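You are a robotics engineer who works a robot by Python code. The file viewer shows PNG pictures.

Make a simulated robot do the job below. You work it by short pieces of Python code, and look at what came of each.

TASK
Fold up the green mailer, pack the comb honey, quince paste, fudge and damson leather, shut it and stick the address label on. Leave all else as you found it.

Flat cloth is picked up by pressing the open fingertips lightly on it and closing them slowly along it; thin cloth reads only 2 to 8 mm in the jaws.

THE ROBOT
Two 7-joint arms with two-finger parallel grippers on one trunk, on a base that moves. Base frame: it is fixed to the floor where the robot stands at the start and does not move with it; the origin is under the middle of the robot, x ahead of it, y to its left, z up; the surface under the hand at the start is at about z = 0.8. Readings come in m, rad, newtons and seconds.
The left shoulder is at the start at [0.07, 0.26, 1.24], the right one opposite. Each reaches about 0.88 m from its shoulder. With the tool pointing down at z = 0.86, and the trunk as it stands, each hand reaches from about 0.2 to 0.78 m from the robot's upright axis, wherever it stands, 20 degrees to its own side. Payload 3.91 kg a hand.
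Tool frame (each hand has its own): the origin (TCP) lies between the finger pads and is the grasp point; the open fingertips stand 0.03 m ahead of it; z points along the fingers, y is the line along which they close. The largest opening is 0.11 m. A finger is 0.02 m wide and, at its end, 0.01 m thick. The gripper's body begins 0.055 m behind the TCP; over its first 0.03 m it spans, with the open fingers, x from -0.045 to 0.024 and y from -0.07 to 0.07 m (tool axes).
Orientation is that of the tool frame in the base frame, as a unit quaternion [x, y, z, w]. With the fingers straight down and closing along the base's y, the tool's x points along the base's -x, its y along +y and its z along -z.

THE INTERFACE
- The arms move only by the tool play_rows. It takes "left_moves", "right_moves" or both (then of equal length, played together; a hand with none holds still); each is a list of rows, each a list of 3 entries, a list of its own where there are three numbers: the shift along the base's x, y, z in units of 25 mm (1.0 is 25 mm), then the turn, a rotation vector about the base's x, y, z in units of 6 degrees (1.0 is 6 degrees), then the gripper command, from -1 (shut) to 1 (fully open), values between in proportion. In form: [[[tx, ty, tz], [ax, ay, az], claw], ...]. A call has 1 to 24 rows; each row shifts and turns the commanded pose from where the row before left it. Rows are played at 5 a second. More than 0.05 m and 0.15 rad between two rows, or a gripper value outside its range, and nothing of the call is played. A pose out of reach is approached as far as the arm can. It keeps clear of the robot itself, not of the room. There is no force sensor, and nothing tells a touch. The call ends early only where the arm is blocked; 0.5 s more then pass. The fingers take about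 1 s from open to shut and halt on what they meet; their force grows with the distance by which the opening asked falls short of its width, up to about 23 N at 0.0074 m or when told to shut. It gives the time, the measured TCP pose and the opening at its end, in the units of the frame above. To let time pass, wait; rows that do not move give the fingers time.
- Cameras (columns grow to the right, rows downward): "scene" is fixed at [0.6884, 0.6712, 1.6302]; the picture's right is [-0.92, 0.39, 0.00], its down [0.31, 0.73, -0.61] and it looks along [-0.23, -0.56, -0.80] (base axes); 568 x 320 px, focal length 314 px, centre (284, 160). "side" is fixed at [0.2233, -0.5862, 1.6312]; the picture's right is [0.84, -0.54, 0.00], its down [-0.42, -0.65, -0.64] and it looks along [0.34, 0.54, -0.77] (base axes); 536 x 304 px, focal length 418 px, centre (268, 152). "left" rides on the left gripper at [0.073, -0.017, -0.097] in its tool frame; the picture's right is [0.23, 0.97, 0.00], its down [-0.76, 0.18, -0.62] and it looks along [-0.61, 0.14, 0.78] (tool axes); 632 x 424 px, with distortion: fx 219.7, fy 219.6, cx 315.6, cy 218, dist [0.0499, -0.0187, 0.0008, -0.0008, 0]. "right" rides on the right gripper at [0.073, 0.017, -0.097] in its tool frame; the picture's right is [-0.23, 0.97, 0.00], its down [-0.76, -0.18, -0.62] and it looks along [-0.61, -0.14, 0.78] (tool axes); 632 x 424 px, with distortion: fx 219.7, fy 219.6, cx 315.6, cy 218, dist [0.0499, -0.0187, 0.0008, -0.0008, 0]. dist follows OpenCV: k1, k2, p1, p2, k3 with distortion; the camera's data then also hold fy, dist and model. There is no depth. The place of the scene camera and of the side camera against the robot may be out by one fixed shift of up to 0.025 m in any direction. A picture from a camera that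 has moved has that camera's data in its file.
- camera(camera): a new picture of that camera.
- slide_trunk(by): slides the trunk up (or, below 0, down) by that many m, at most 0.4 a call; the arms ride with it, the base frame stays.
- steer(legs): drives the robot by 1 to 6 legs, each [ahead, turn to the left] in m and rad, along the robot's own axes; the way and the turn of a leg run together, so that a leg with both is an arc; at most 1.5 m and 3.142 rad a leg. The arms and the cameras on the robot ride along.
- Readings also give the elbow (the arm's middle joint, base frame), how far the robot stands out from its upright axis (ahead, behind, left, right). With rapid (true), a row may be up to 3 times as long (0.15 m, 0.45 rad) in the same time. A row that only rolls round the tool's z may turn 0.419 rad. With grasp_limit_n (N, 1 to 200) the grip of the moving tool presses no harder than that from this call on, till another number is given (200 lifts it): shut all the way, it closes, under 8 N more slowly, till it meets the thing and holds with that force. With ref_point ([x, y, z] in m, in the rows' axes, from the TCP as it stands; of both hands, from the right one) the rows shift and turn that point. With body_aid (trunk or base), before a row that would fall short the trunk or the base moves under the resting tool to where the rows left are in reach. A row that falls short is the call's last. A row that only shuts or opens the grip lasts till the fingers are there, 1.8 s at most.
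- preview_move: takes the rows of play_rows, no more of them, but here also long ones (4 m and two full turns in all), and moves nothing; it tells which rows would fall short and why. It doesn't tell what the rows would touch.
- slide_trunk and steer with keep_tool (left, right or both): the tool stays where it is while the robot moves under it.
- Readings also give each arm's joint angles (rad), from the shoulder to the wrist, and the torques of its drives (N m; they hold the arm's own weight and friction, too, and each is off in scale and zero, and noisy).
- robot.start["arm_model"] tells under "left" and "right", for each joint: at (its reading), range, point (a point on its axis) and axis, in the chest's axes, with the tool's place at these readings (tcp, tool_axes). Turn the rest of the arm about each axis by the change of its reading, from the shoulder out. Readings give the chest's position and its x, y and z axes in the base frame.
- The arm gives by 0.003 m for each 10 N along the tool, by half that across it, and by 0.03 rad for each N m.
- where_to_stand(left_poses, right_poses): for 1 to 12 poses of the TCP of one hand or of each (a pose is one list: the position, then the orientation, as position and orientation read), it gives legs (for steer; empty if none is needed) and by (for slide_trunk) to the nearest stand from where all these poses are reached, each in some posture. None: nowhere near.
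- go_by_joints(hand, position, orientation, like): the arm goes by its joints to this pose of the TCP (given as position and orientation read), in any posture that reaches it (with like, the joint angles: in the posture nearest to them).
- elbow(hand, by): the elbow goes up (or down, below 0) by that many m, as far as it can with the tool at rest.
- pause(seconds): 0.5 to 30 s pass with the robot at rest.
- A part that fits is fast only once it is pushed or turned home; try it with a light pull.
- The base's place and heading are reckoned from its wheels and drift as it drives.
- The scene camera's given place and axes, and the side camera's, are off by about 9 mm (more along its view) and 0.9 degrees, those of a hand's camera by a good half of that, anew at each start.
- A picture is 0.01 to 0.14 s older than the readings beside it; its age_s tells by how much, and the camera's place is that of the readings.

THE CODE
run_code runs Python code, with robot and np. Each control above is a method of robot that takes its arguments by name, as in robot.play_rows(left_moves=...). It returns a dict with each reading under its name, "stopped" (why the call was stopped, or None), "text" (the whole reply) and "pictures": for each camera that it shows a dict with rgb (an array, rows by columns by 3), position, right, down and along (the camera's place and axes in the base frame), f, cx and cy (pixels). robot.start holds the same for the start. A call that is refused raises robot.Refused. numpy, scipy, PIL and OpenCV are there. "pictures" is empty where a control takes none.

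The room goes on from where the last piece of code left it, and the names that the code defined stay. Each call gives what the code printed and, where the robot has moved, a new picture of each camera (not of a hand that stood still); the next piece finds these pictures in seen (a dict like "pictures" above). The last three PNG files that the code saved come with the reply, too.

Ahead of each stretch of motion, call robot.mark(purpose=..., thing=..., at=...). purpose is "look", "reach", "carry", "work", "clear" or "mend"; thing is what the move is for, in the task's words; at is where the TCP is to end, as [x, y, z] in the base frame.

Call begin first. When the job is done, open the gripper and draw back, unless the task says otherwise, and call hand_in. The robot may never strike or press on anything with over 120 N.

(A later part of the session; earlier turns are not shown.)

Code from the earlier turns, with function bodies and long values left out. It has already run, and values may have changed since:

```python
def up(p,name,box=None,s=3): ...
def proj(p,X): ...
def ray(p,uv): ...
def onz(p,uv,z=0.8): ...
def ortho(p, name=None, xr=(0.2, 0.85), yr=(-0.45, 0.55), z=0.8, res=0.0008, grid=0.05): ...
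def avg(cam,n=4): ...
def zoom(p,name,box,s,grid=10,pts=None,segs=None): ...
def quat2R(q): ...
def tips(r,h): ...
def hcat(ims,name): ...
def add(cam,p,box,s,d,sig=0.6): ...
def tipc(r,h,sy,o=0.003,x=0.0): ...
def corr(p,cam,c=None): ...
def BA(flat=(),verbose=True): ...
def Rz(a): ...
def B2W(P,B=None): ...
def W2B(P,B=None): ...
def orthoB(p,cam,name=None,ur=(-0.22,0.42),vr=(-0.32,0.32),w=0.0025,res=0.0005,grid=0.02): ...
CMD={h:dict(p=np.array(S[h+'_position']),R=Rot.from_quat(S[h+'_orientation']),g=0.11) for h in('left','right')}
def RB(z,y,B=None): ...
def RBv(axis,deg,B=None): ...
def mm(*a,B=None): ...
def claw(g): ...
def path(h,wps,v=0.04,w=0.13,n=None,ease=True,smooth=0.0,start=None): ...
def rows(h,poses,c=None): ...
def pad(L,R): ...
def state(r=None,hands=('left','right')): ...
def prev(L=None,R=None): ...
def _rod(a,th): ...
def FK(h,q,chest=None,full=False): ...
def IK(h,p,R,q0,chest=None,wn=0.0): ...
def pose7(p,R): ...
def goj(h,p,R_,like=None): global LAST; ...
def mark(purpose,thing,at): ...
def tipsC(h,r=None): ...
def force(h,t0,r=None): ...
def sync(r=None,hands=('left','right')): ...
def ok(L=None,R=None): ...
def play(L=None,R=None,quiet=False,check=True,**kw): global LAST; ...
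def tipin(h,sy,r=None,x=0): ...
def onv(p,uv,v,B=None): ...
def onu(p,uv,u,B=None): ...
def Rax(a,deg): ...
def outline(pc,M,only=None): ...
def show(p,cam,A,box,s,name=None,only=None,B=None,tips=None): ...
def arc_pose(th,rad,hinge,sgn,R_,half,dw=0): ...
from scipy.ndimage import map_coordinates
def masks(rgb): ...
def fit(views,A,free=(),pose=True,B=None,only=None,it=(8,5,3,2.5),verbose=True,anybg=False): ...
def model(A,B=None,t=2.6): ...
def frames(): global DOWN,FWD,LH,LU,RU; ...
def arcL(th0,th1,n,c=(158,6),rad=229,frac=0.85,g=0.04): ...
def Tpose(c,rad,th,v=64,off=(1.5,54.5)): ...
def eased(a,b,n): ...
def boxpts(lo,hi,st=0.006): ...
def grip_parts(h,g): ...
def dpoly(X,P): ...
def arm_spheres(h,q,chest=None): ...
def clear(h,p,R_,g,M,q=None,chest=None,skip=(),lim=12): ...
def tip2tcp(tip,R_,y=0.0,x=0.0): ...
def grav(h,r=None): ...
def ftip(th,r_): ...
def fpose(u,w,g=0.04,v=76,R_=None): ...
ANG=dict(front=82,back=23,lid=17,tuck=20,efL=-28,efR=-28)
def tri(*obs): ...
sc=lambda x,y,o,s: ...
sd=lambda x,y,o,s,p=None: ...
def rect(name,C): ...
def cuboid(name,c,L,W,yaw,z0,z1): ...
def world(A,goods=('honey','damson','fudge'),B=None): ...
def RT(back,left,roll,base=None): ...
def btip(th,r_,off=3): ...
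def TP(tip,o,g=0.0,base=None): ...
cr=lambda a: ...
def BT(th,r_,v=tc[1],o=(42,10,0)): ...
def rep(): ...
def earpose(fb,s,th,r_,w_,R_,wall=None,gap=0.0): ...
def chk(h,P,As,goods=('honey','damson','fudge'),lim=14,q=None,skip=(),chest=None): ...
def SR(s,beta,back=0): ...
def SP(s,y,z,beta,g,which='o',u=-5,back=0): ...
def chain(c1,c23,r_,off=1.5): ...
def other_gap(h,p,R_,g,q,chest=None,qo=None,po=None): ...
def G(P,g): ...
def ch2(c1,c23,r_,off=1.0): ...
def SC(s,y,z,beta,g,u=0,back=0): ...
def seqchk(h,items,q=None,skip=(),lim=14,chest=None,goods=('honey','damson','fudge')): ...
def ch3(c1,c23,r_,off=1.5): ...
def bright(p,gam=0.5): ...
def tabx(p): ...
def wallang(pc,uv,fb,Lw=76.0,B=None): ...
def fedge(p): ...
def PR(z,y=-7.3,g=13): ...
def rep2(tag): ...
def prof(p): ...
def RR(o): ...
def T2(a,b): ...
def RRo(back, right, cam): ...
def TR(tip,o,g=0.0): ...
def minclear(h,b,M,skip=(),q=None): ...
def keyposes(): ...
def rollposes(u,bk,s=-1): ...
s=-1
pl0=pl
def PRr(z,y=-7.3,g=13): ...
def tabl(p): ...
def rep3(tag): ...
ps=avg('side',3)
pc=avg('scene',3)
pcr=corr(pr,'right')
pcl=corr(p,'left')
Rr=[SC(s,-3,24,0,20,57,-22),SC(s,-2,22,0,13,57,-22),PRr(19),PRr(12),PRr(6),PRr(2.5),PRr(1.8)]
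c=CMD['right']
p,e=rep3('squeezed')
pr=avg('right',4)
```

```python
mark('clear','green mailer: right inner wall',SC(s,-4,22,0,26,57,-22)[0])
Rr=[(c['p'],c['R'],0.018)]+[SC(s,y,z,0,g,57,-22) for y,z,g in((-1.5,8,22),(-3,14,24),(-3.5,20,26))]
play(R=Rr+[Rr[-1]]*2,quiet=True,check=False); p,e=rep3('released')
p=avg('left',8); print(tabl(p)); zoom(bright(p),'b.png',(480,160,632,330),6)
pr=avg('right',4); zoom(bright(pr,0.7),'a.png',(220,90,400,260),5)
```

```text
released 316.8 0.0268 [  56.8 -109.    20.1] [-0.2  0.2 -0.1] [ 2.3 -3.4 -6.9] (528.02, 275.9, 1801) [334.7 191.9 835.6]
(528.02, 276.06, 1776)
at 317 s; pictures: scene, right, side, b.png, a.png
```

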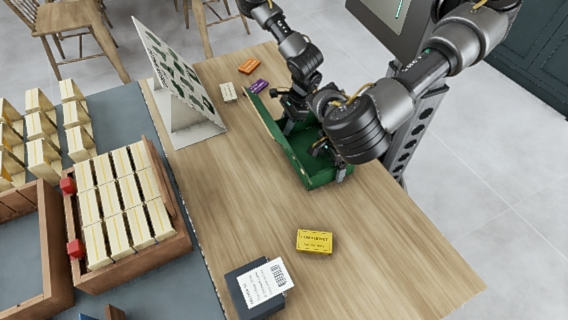

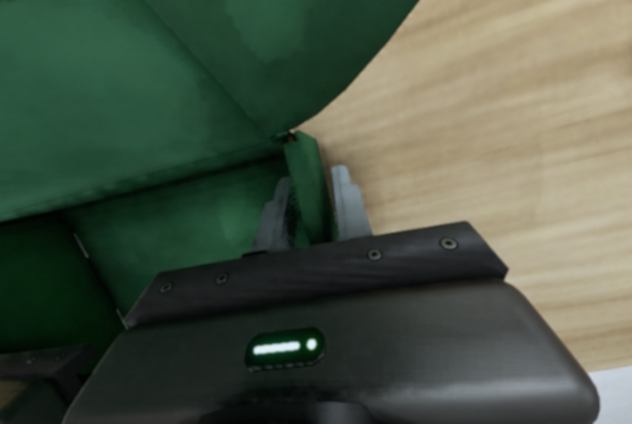

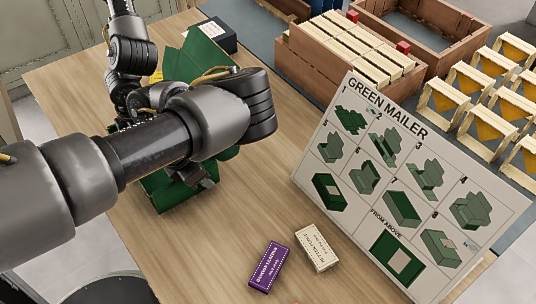

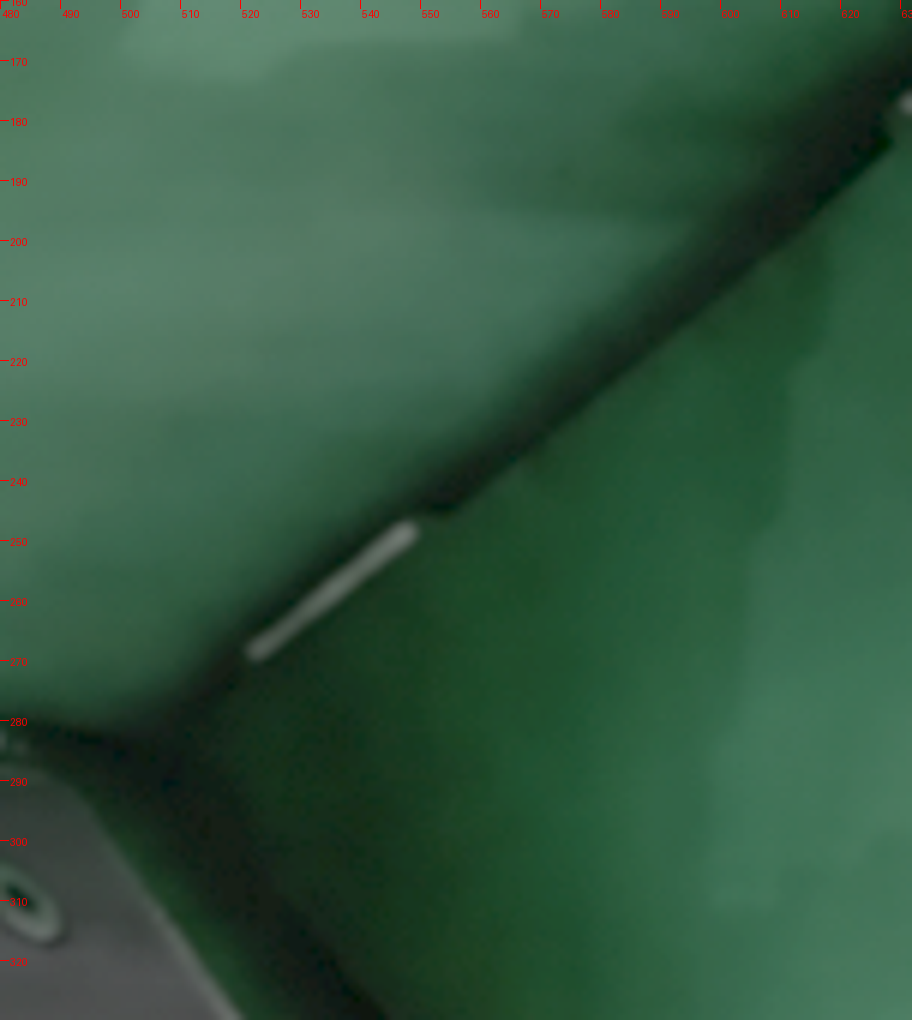

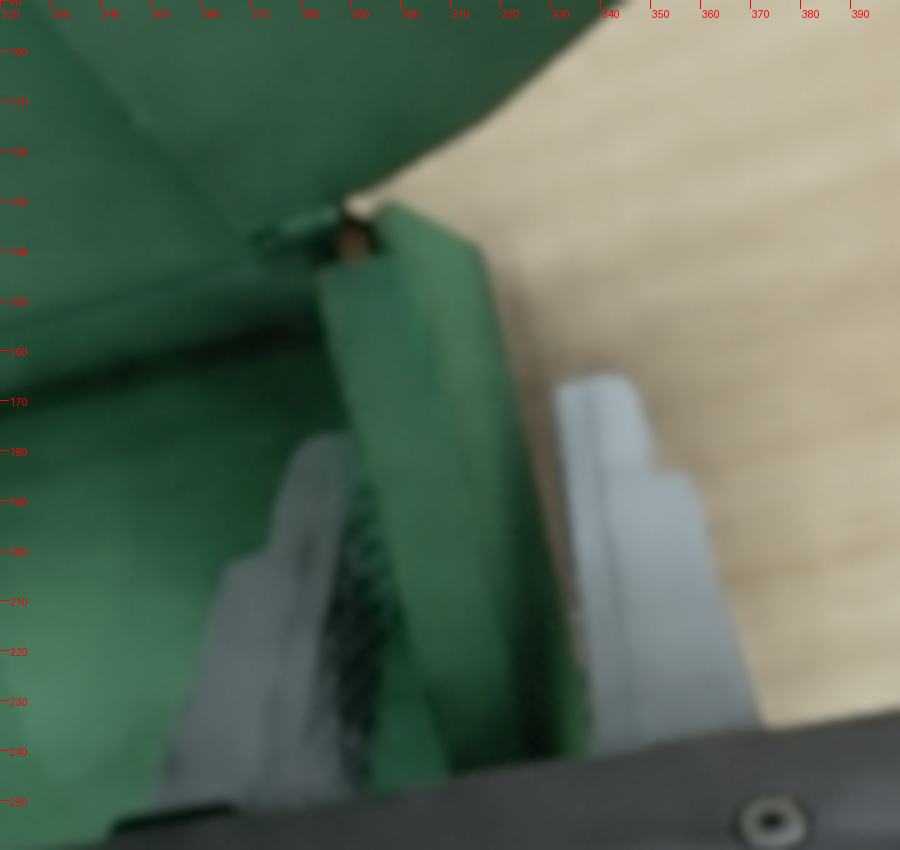

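```python
def PQ(z,g,y=-2.0,b=-2.6): return SC(s,y,z,b,g,57,-22)
mark('work','green mailer: right inner wall',PQ(2,0)[0])
Rr=[PQ(21,18,-2.5,-1.3),PQ(21,10),PQ(20,0),PQ(20,0)]
play(R=Rr,quiet=True,check=False); p,e=rep3('squeezed')
play(R=[PQ(13,0),PQ(7,0),PQ(4,0),PQ(4,0)],quiet=True,check=False); p,e=rep3('down')
z=max(0.5,4-max(0,10.2-e))
play(R=[PQ(z,0)]*3,quiet=True,check=False); p,e=rep3(('down',z)); state()
zoom(bright(p),'b.png',(480,160,632,330),6)
pr=avg('right',4); zoom(bright(pr,0.7),'a.png',(220,90,400,260),5)
```

```text
squeezed 317.7 0.0088 [  57.4 -119.9   19.9] [ 0.4 -0.9 -0.1] [  1.   -7.5 -10. ] (537.34, 289.35, 410) [334.6 192.  835.7]
down 318.7 0.0092 [  57.4 -119.7   15.8] [ 0.5 -1.1 11.9] [  2.1 -16.4  37.8] (536.79, 287.28, 567) [334.2 191.6 835.8]
('down', 4) 319.6 0.0087 [  57.3 -119.9   15.7] [ 0.4 -1.  11.8] [  1.6 -15.9  36.4] (536.86, 281.97, 518) [334.2 191.7 835.9]
left B [-22.4  72.6  35.9] errB [ 0.4 -2.7  8.3] rot [-0.49 -0.63  0.48] w 109.3 q [ 1.37  0.37 -2.2   2.12 -1.09 -0.51  0.17] elb [0.42 0.37 1.21]
right B [  46.1 -124.2   43.6] errB [ 0.4 -1.  11.8] rot [2.1  0.1  0.84] w 8.7 q [ 1.36 -0.15 -2.14  1.78 -1.23 -0.66  0.36] elb [ 0.43 -0.18  1.21]
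at 320 s; pictures: scene, right, side, b.png, a.png
```

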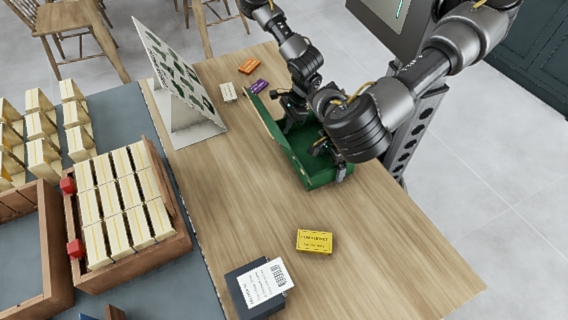

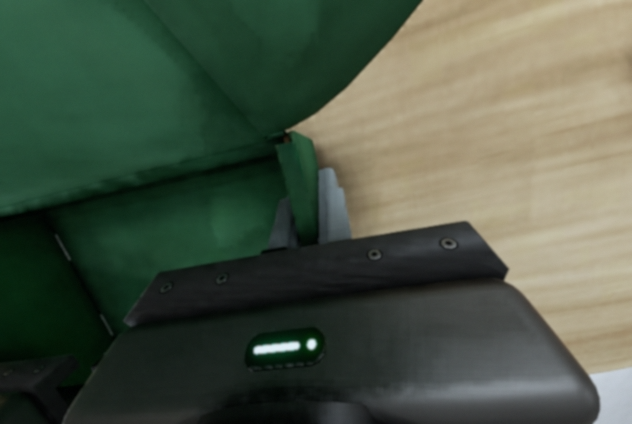

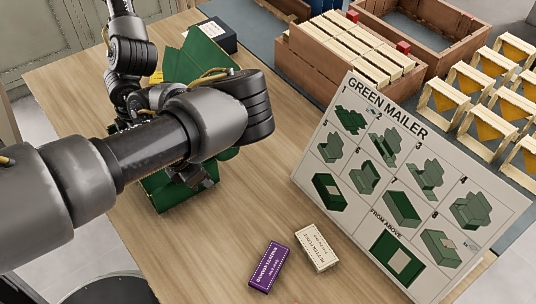

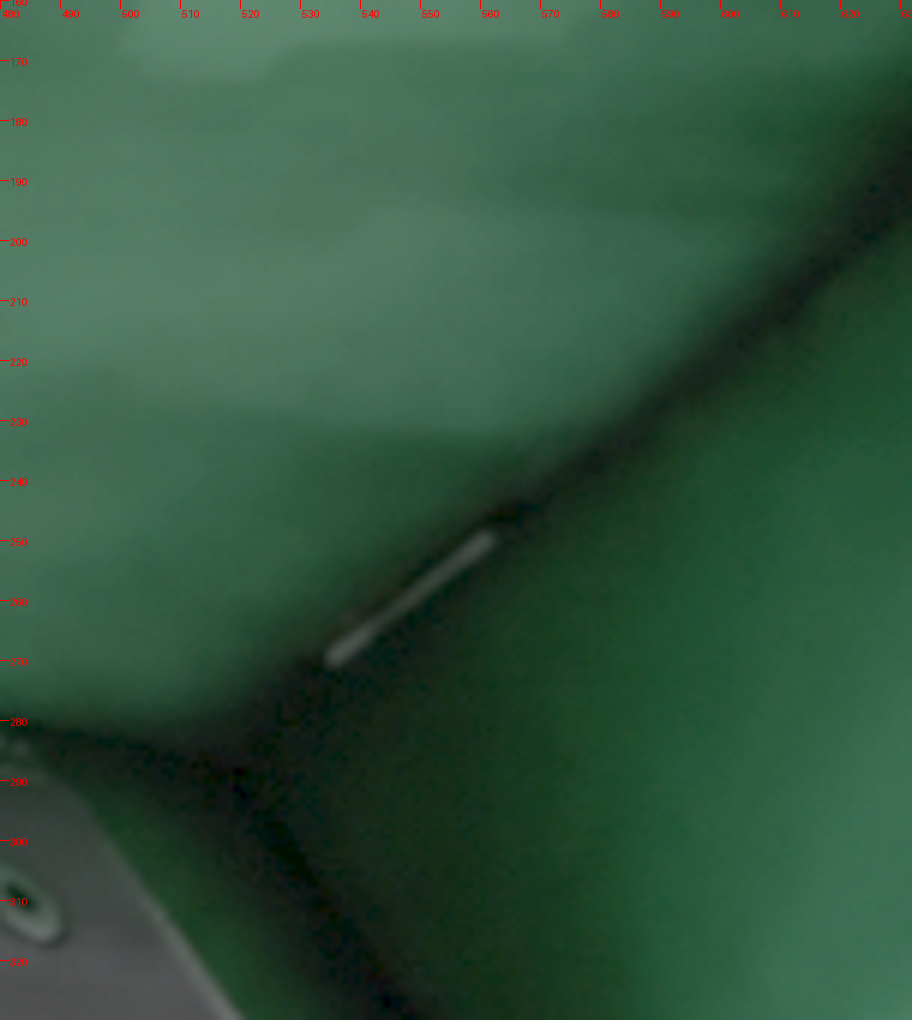

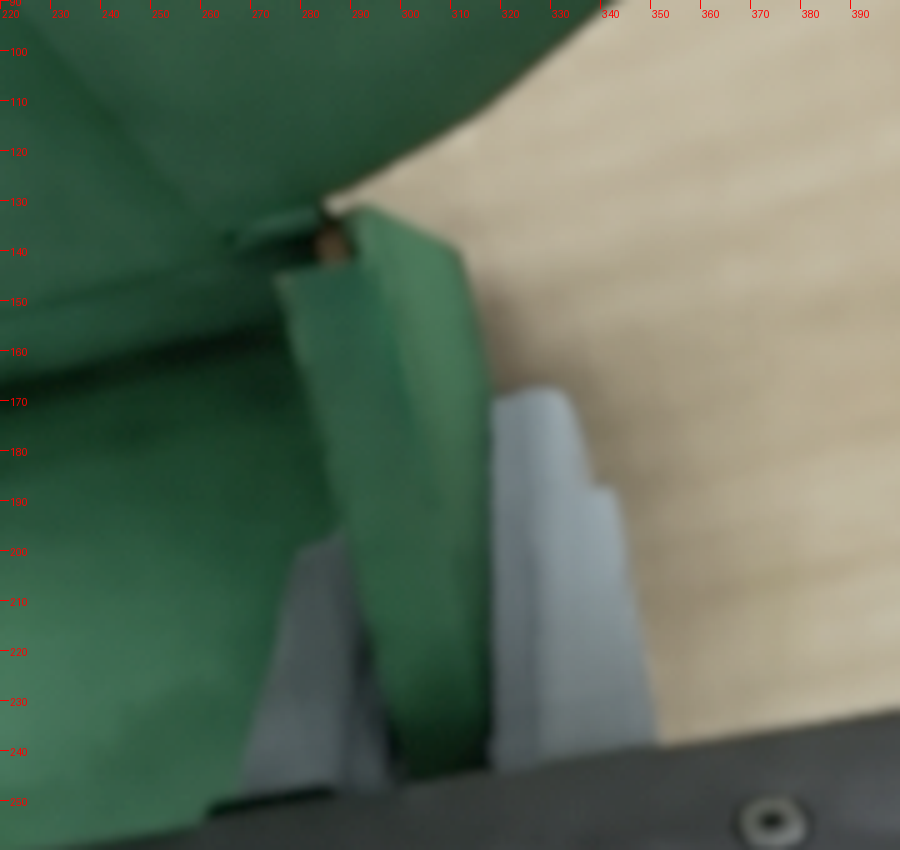

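```python
play(R=[PQ(4.5,11.5),PQ(4,11.5),PQ(3,11.5),PQ(3,11.5)],quiet=True,check=False); p,e=rep3('11.5')
z=max(0.0,3-max(0,10.3-e))
play(R=[PQ(z,11.5)]*3,quiet=True,check=False); p,e=rep3(('11.5',z))
play(R=[PQ(z,15)]*2,quiet=True,check=False); p,e=rep3(('15',z))
play(R=[PQ(z,22)]*2,quiet=True,check=False); p,e=rep3(('22',z)); state()
p=avg('left',8); print(tabl(p))
zoom(bright(p),'b.png',(480,160,632,330),6)
pr=avg('right',4); zoom(bright(pr,0.7),'a.png',(220,90,400,260),5)
```

```text
11.5 320.6 0.0123 [  56.2 -117.5   10.5] [ 0.1 -0.3  7.9] [ -3.6 -11.8  25.9] (533.97, 287.89, 468) [334.2 191.9 835.8]
('11.5', np.float64(0.6182570719886993)) 321.3 0.0124 [  54.  -118.     9.7] [-2.  -0.8  9.6] [ -3.7 -11.6  28.3] (533.97, 291.01, 322) [334.2 191.8 835.8]
('15', np.float64(0.6182570719886993)) 322.4 0.0175 [  53.6 -116.     9.3] [-2.2 -1.1  9.3] [ -3.8 -13.8  26.6] (534.08, 286.63, 491) [334.2 191.8 835.8]
('22', np.float64(0.6182570719886993)) 323.2 0.0216 [  53.4 -113.9    9.2] [-2.3 -1.2  9.2] [ -4.5 -11.7  26.6] (534.05, 288.39, 398) [334.2 191.9 835.8]
left B [-22.4  72.8  35.8] errB [ 0.4 -2.5  8.2] rot [-0.49 -0.51  0.48] w 109.3 q [ 1.37  0.37 -2.2   2.12 -1.09 -0.51  0.17] elb [0.42 0.37 1.21]
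right B [  43.4 -124.3   37.6] errB [-2.3 -1.1  9.2] rot [1.55 2.34 0.8 ] w 21.6 q [ 1.36 -0.15 -2.14  1.75 -1.21 -0.62  0.33] elb [ 0.43 -0.18  1.2 ]
(534.07, 288.33, 352)
at 323 s; pictures: scene, right, side, b.png, a.png
```

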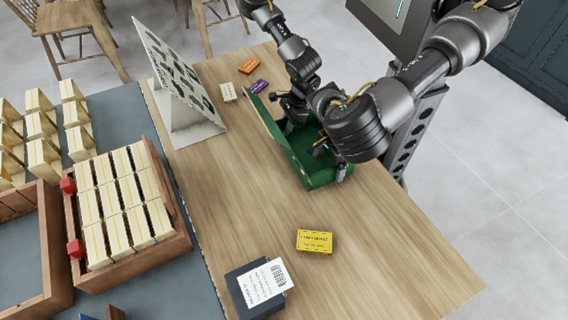

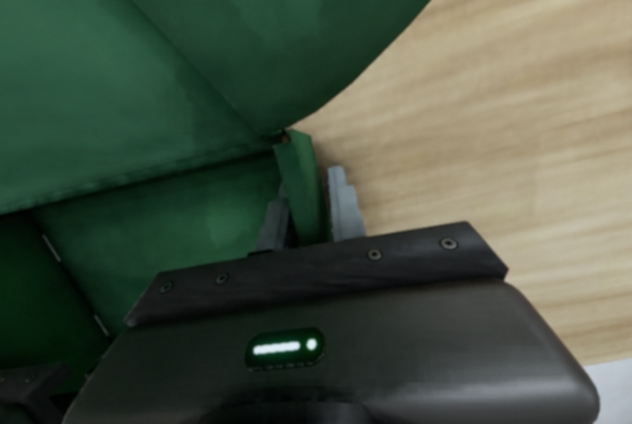

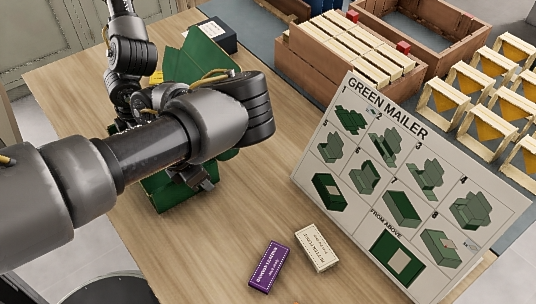

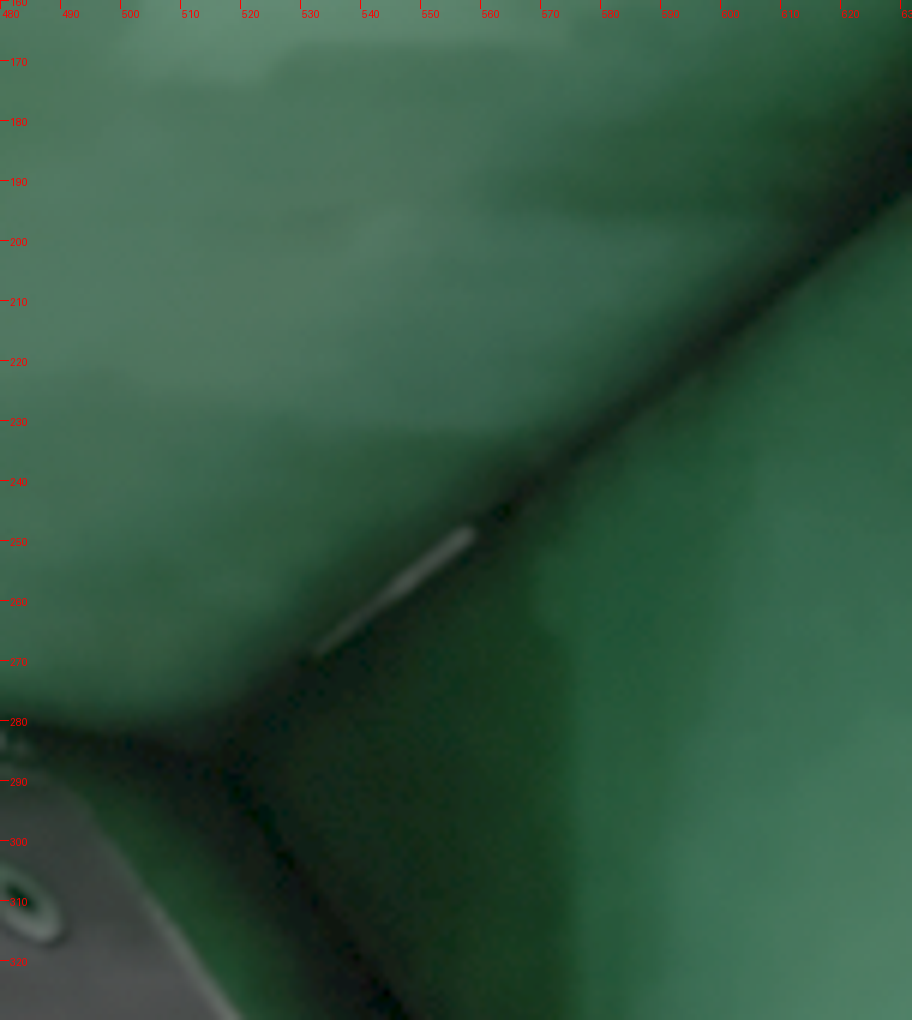

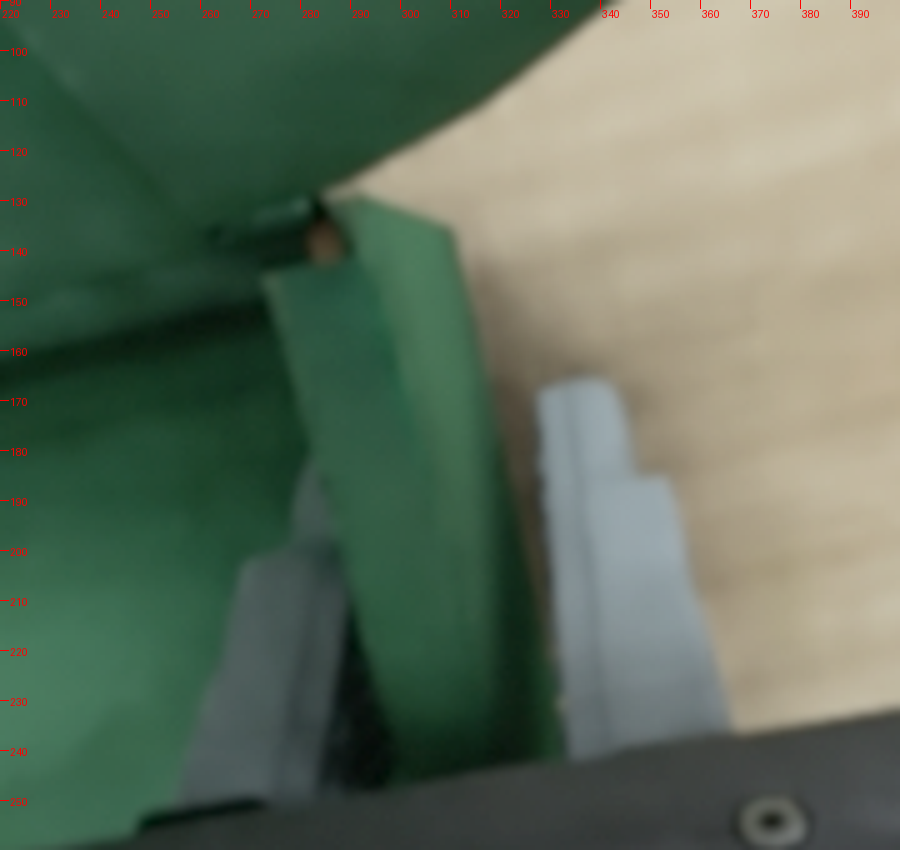

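```python
Rr=[PQ(z,g,y) for z,g,y in((5,22,-2),(10,22,-2),(16,24,-2.5),(21,26,-3.5))]
mark('clear','green mailer: right inner wall',Rr[-1][0])
play(R=Rr+[Rr[-1]]*2,quiet=True,check=False); p,e=rep3('released')
p=avg('left',8); print(tabl(p)); zoom(bright(p),'b.png',(480,160,632,330),6)
pr=avg('right',4); zoom(bright(pr,0.7),'a.png',(220,90,400,260),5)
```

```text
released 324.5 0.0269 [  57.2 -109.2   21.6] [ 0.1 -0.1  1. ] [ 0.8 -4.  -4.7] (527.93, 279.54, 1754) [334.4 192.1 835.7]
(527.95, 279.52, 1758)
at 325 s; pictures: scene, right, side, b.png, a.png
```

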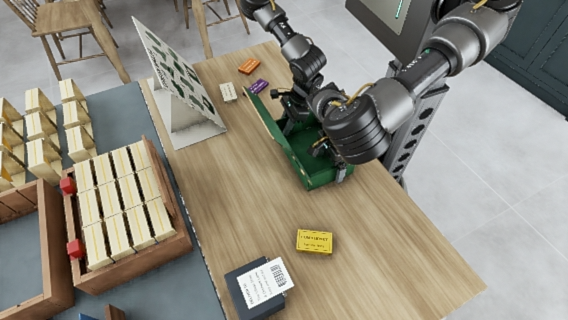

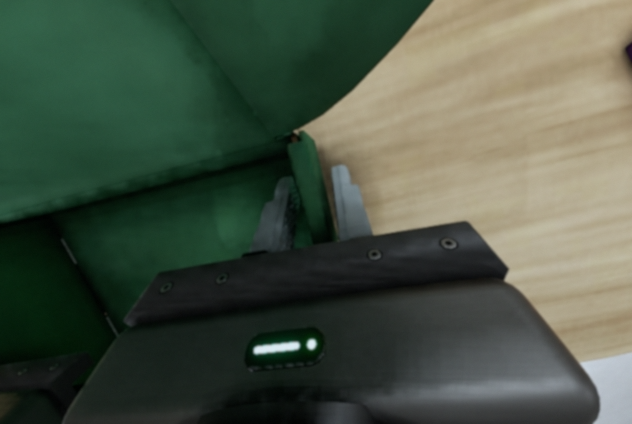

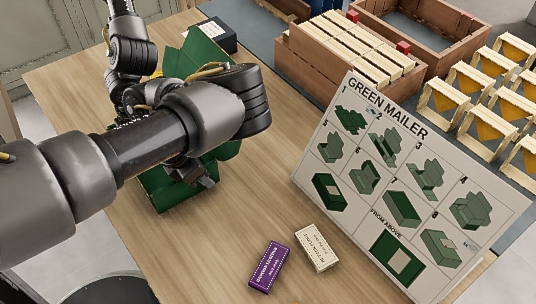

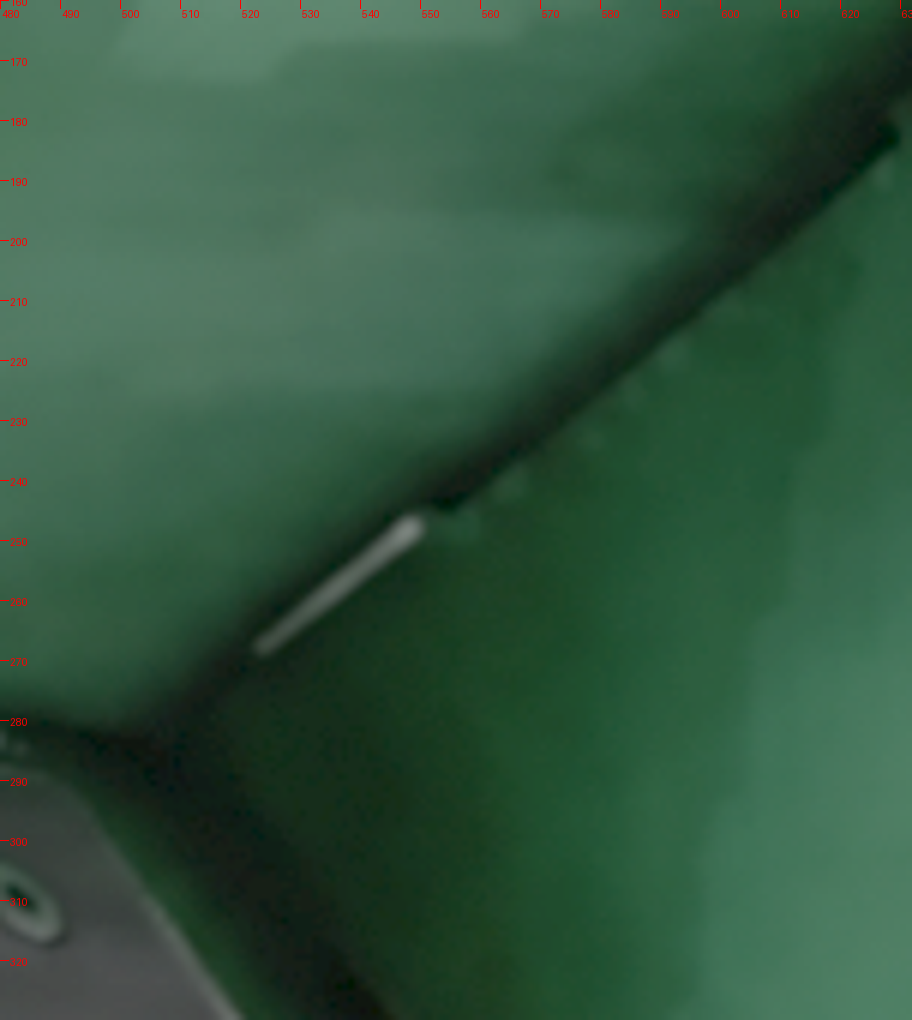

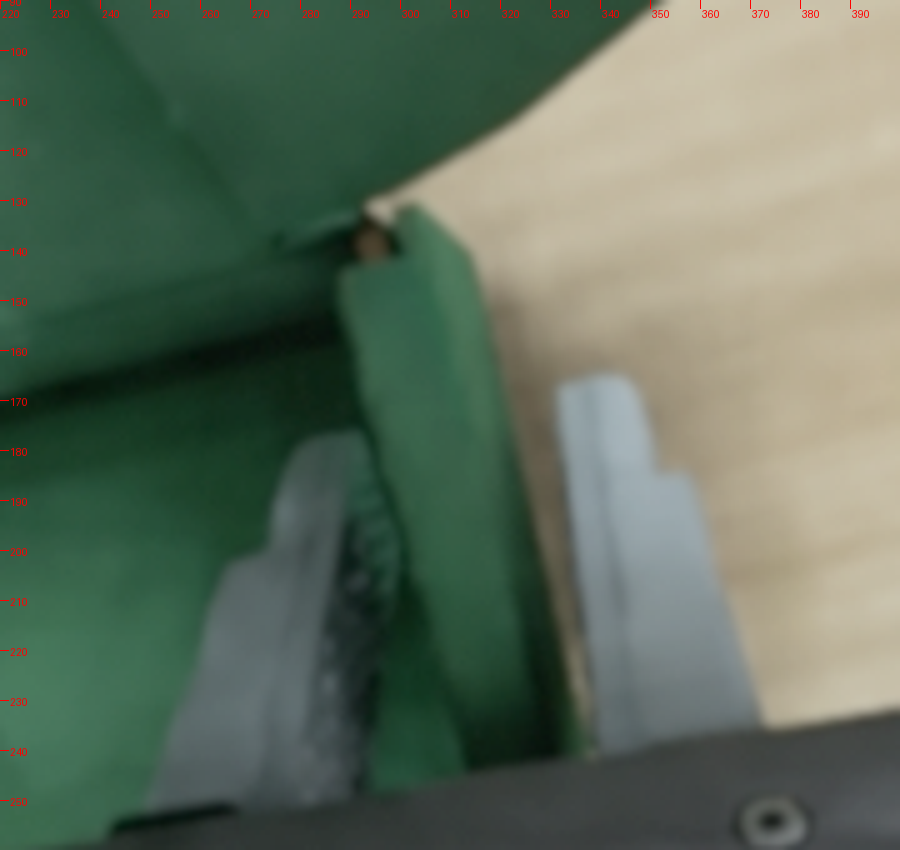

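```python
mark('work','green mailer: right inner wall',PQ(2,0)[0])
Rr=[PQ(21,18,-2.8),PQ(21,11,-2.4),PQ(20,7.5),PQ(17,7.5),PQ(12,7.5),PQ(7,7.5),PQ(4,7.5),PQ(4,7.5)]
play(R=Rr,quiet=True,check=False); p,e=rep3('light')
z=max(0.0,4-max(0,10.3-e))
play(R=[PQ(z,7.5)]*3,quiet=True,check=False); p,e=rep3(('down',z))
play(R=[PQ(z,0)]*2,quiet=True,check=False); p,e=rep3(('squeezed',z)); state()
p=avg('left',8); print(tabl(p))
zoom(bright(p),'b.png',(480,160,632,330),6)
pr=avg('right',4); zoom(bright(pr,0.7),'a.png',(220,90,400,260),5)
```

```text
light 326.7 0.0101 [  56.4 -119.9   12.9] [-0.  -1.4  9.2] [ -1.8 -13.5  24.1] (533.97, 294.55, 98) [334.2 191.9 835.8]
('down', np.float64(3.014090489502795)) 327.6 0.01 [  56.4 -120.    12.4] [-0.  -1.4  9.7] [ -0.7 -12.6  24.5] (534.07, 291.02, 298) [334.2 191.9 835.8]
('squeezed', np.float64(3.014090489502795)) 328.6 0.0096 [  57.1 -119.7   11.5] [ 0.8 -1.   8.8] [ -1.  -12.6  25.3] (534.11, 295.46, 28) [334.2 191.9 835.8]
left B [-22.4  72.8  35.8] errB [ 0.4 -2.5  8.2] rot [-0.49 -0.51  0.48] w 109.4 q [ 1.37  0.37 -2.2   2.12 -1.09 -0.51  0.17] elb [0.42 0.37 1.21]
right B [  46.5 -124.2   39.6] errB [ 0.8 -1.   8.8] rot [1.89 1.28 0.19] w 9.6 q [ 1.35 -0.15 -2.13  1.76 -1.22 -0.64  0.35] elb [ 0.43 -0.18  1.2 ]
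(534.11, 295.24, 36)
at 329 s; pictures: scene, right, side, b.png, a.png
```

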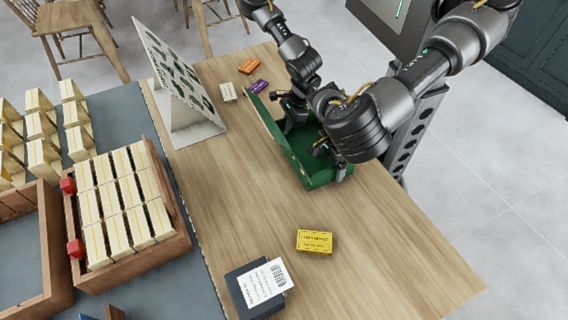

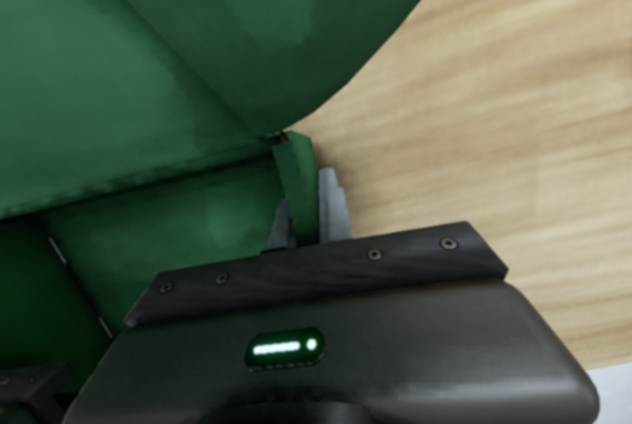

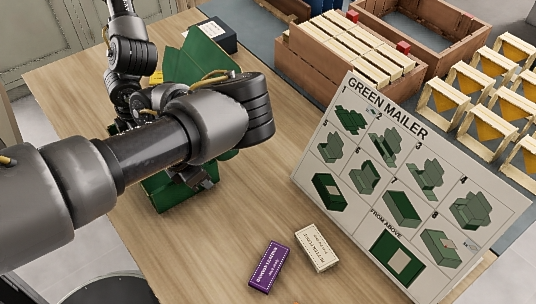

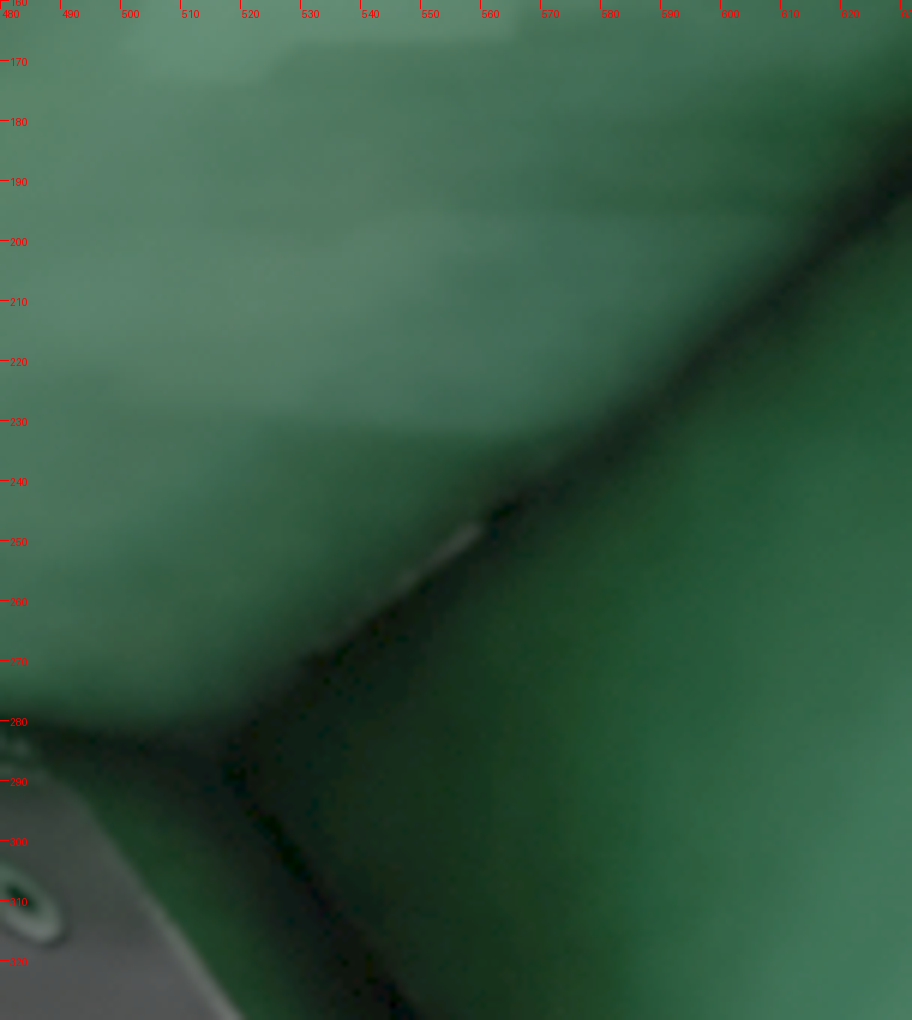

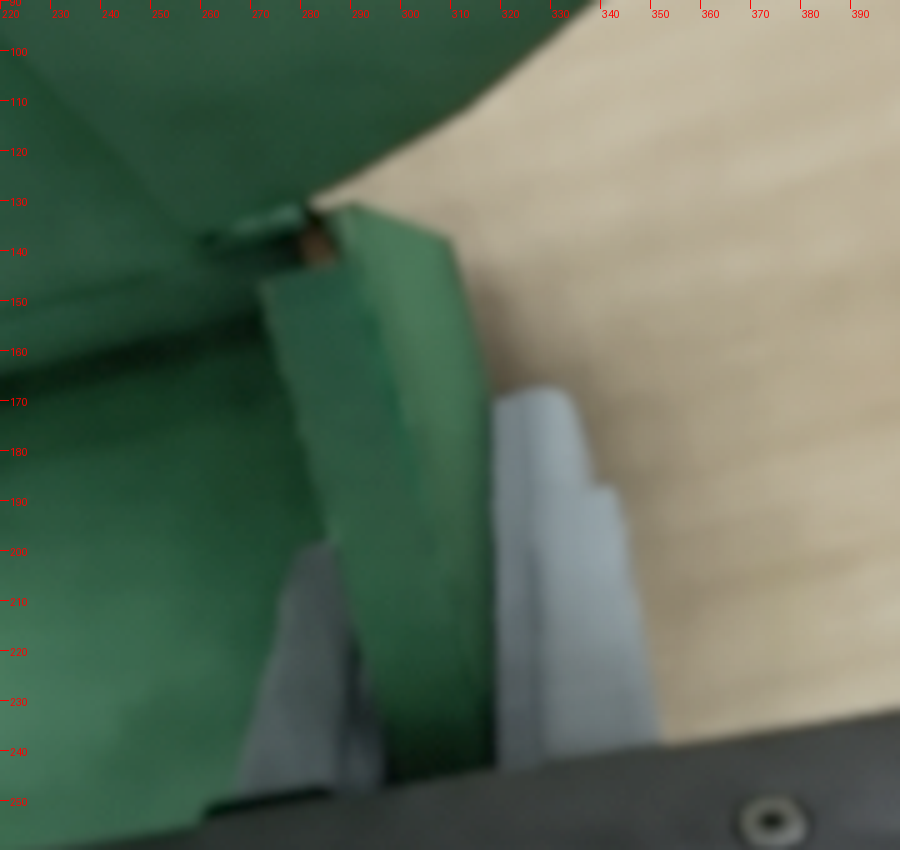

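```python
play(R=[PQ(z-1.2,0)]*2,quiet=True,check=False); p,e=rep3('last')
mark('clear','green mailer: right inner wall',PQ(21,26,-3.5)[0])
Rr=[PQ(z,20)]*2+[PQ(z_,g,y) for z_,g,y in((7,22,-2),(12,22,-2),(17,24,-2.5),(21,26,-3.5))]
play(R=Rr+[Rr[-1]]*2,quiet=True,check=False); p,e=rep3('released')
p=avg('left',8); print(tabl(p)); zoom(bright(p),'b.png',(480,160,632,330),6)
pr=avg('right',4); zoom(bright(pr,0.7),'a.png',(220,90,400,260),5)
```

```text
last 329.1 0.0095 [  57.1 -119.8   11.5] [ 0.8 -1.  10. ] [ -1.6 -12.2  31.4] (534.14, 295.7, 38) [334.3 191.7 834.8]
released 330.9 0.0265 [  57.4 -110.6   22.7] [ 0.3 -1.2  2.1] [ 2.  -4.3 -9. ] (533.17, 286.09, 162) [334.5 191.9 834.7]
(533.19, 285.92, 186)
at 331 s; pictures: scene, right, side, b.png, a.png
```

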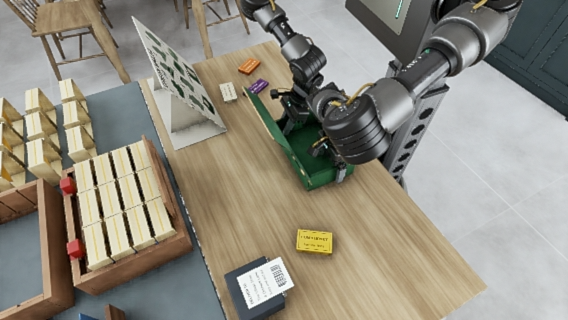

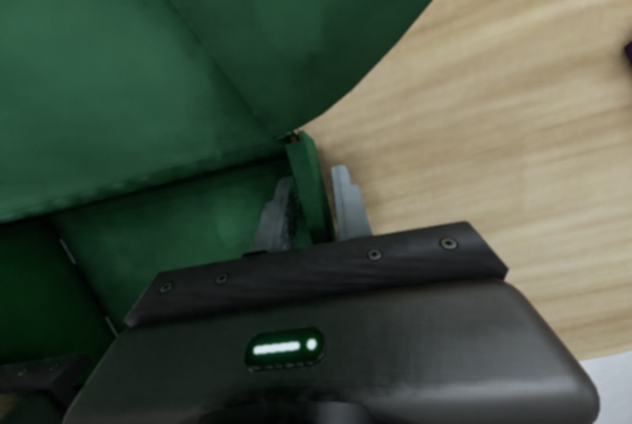

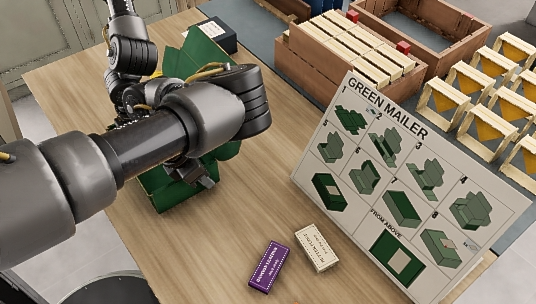

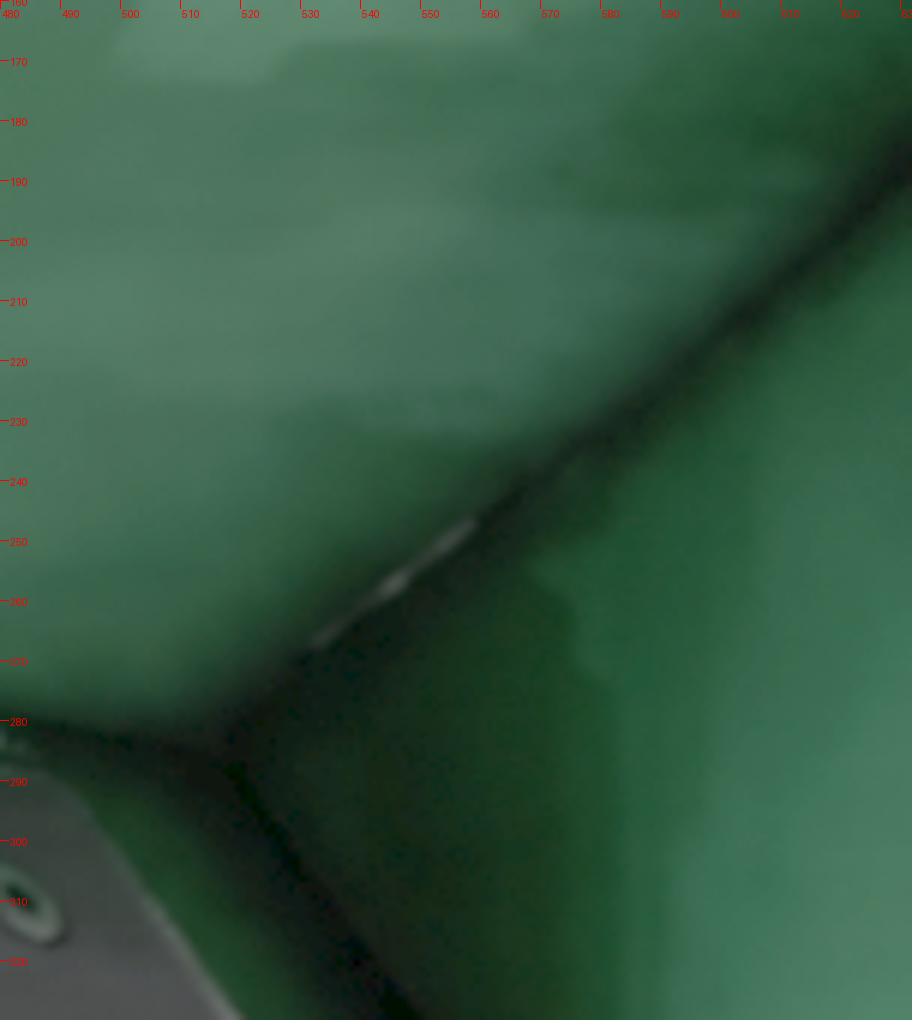

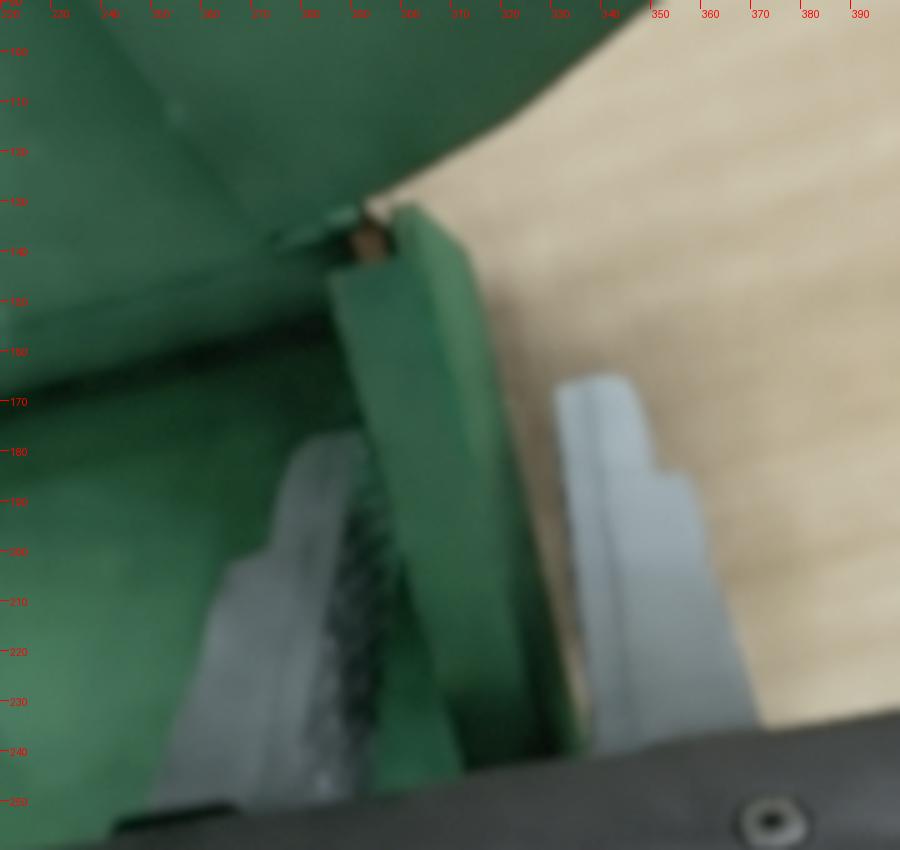

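```python
pr=avg('right',12); pl=avg('left',12)
zoom(bright(pr),'a.png',(30,210,150,350),7)
zoom(bright(pl),'b.png',(220,0,330,240),4)
print(W2B(corr(pr,'right')['position'])*1000, W2B(corr(pl,'left')['position'])*1000)
def lineprof(p,a,b,hw=6,n=30):
    a=np.array(a,float); b=np.array(b,float); e=(b-a)/np.linalg.norm(b-a); nn=np.array([-e[1],e[0]])
    ts=np.arange(-hw,hw+0.01,1.0); P=a+np.linspace(0.1,0.9,n)[:,None,None]*(b-a)+ts[None,:,None]*nn-0.5
    lin=(p['rgb'].astype(float)/255)**2.2
    return np.array([map_coordinates(lin[...,c],[P[...,1],P[...,0]],order=1).mean(0) for c in range(3)])*1000
np.set_printoptions(linewidth=200,suppress=True)
print(lineprof(pr,(60,239),(76,264)).round(0)); print(lineprof(pr,(106,317),(117,336)).round(0)); print(lineprof(pl,(532,267.5),(559,247)).round(0)); print(lineprof(pl0,(525,271.5),(551,250.5)).round(0))
```

```text
[  74.482415   -137.15953995  179.12282608] [ 48.94221277  87.835475   133.69406513]
[[ 0.  0.  0.  0.  2.  7. 12.  9.  3.  0.  0.  0.  0.]
 [ 6.  5.  4.  4.  6. 14. 20. 15.  6.  2.  1.  1.  1.]
 [ 2.  1.  1.  1.  3. 10. 15. 11.  4.  1.  0.  0.  0.]]
[[ 0.  0.  0.  0.  2.  8. 12.  7.  1.  0.  0.  0.  0.]
 [ 3.  2.  2.  2.  6. 15. 21. 13.  5.  2.  1.  2.  2.]
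 [ 1.  0.  0.  1.  3. 11. 15.  9.  2.  0.  0.  0.  0.]]
[[0. 0. 0. 0. 0. 0. 1. 0. 0. 0. 0. 0. 0.]
 [2. 1. 1. 1. 1. 1. 2. 1. 0. 0. 0. 0. 0.]
 [0. 0. 0. 0. 0. 1. 1. 1. 0. 0. 0. 0. 0.]]
[[0. 0. 0. 0. 0. 1. 3. 3. 1. 0. 0. 0. 0.]
 [1. 1. 0. 0. 1. 3. 7. 6. 2. 1. 0. 0. 0.]
 [0. 0. 0. 0. 0. 1. 4. 4. 1. 0. 0. 0. 0.]]
at 331 s; pictures: a.png, b.png
```

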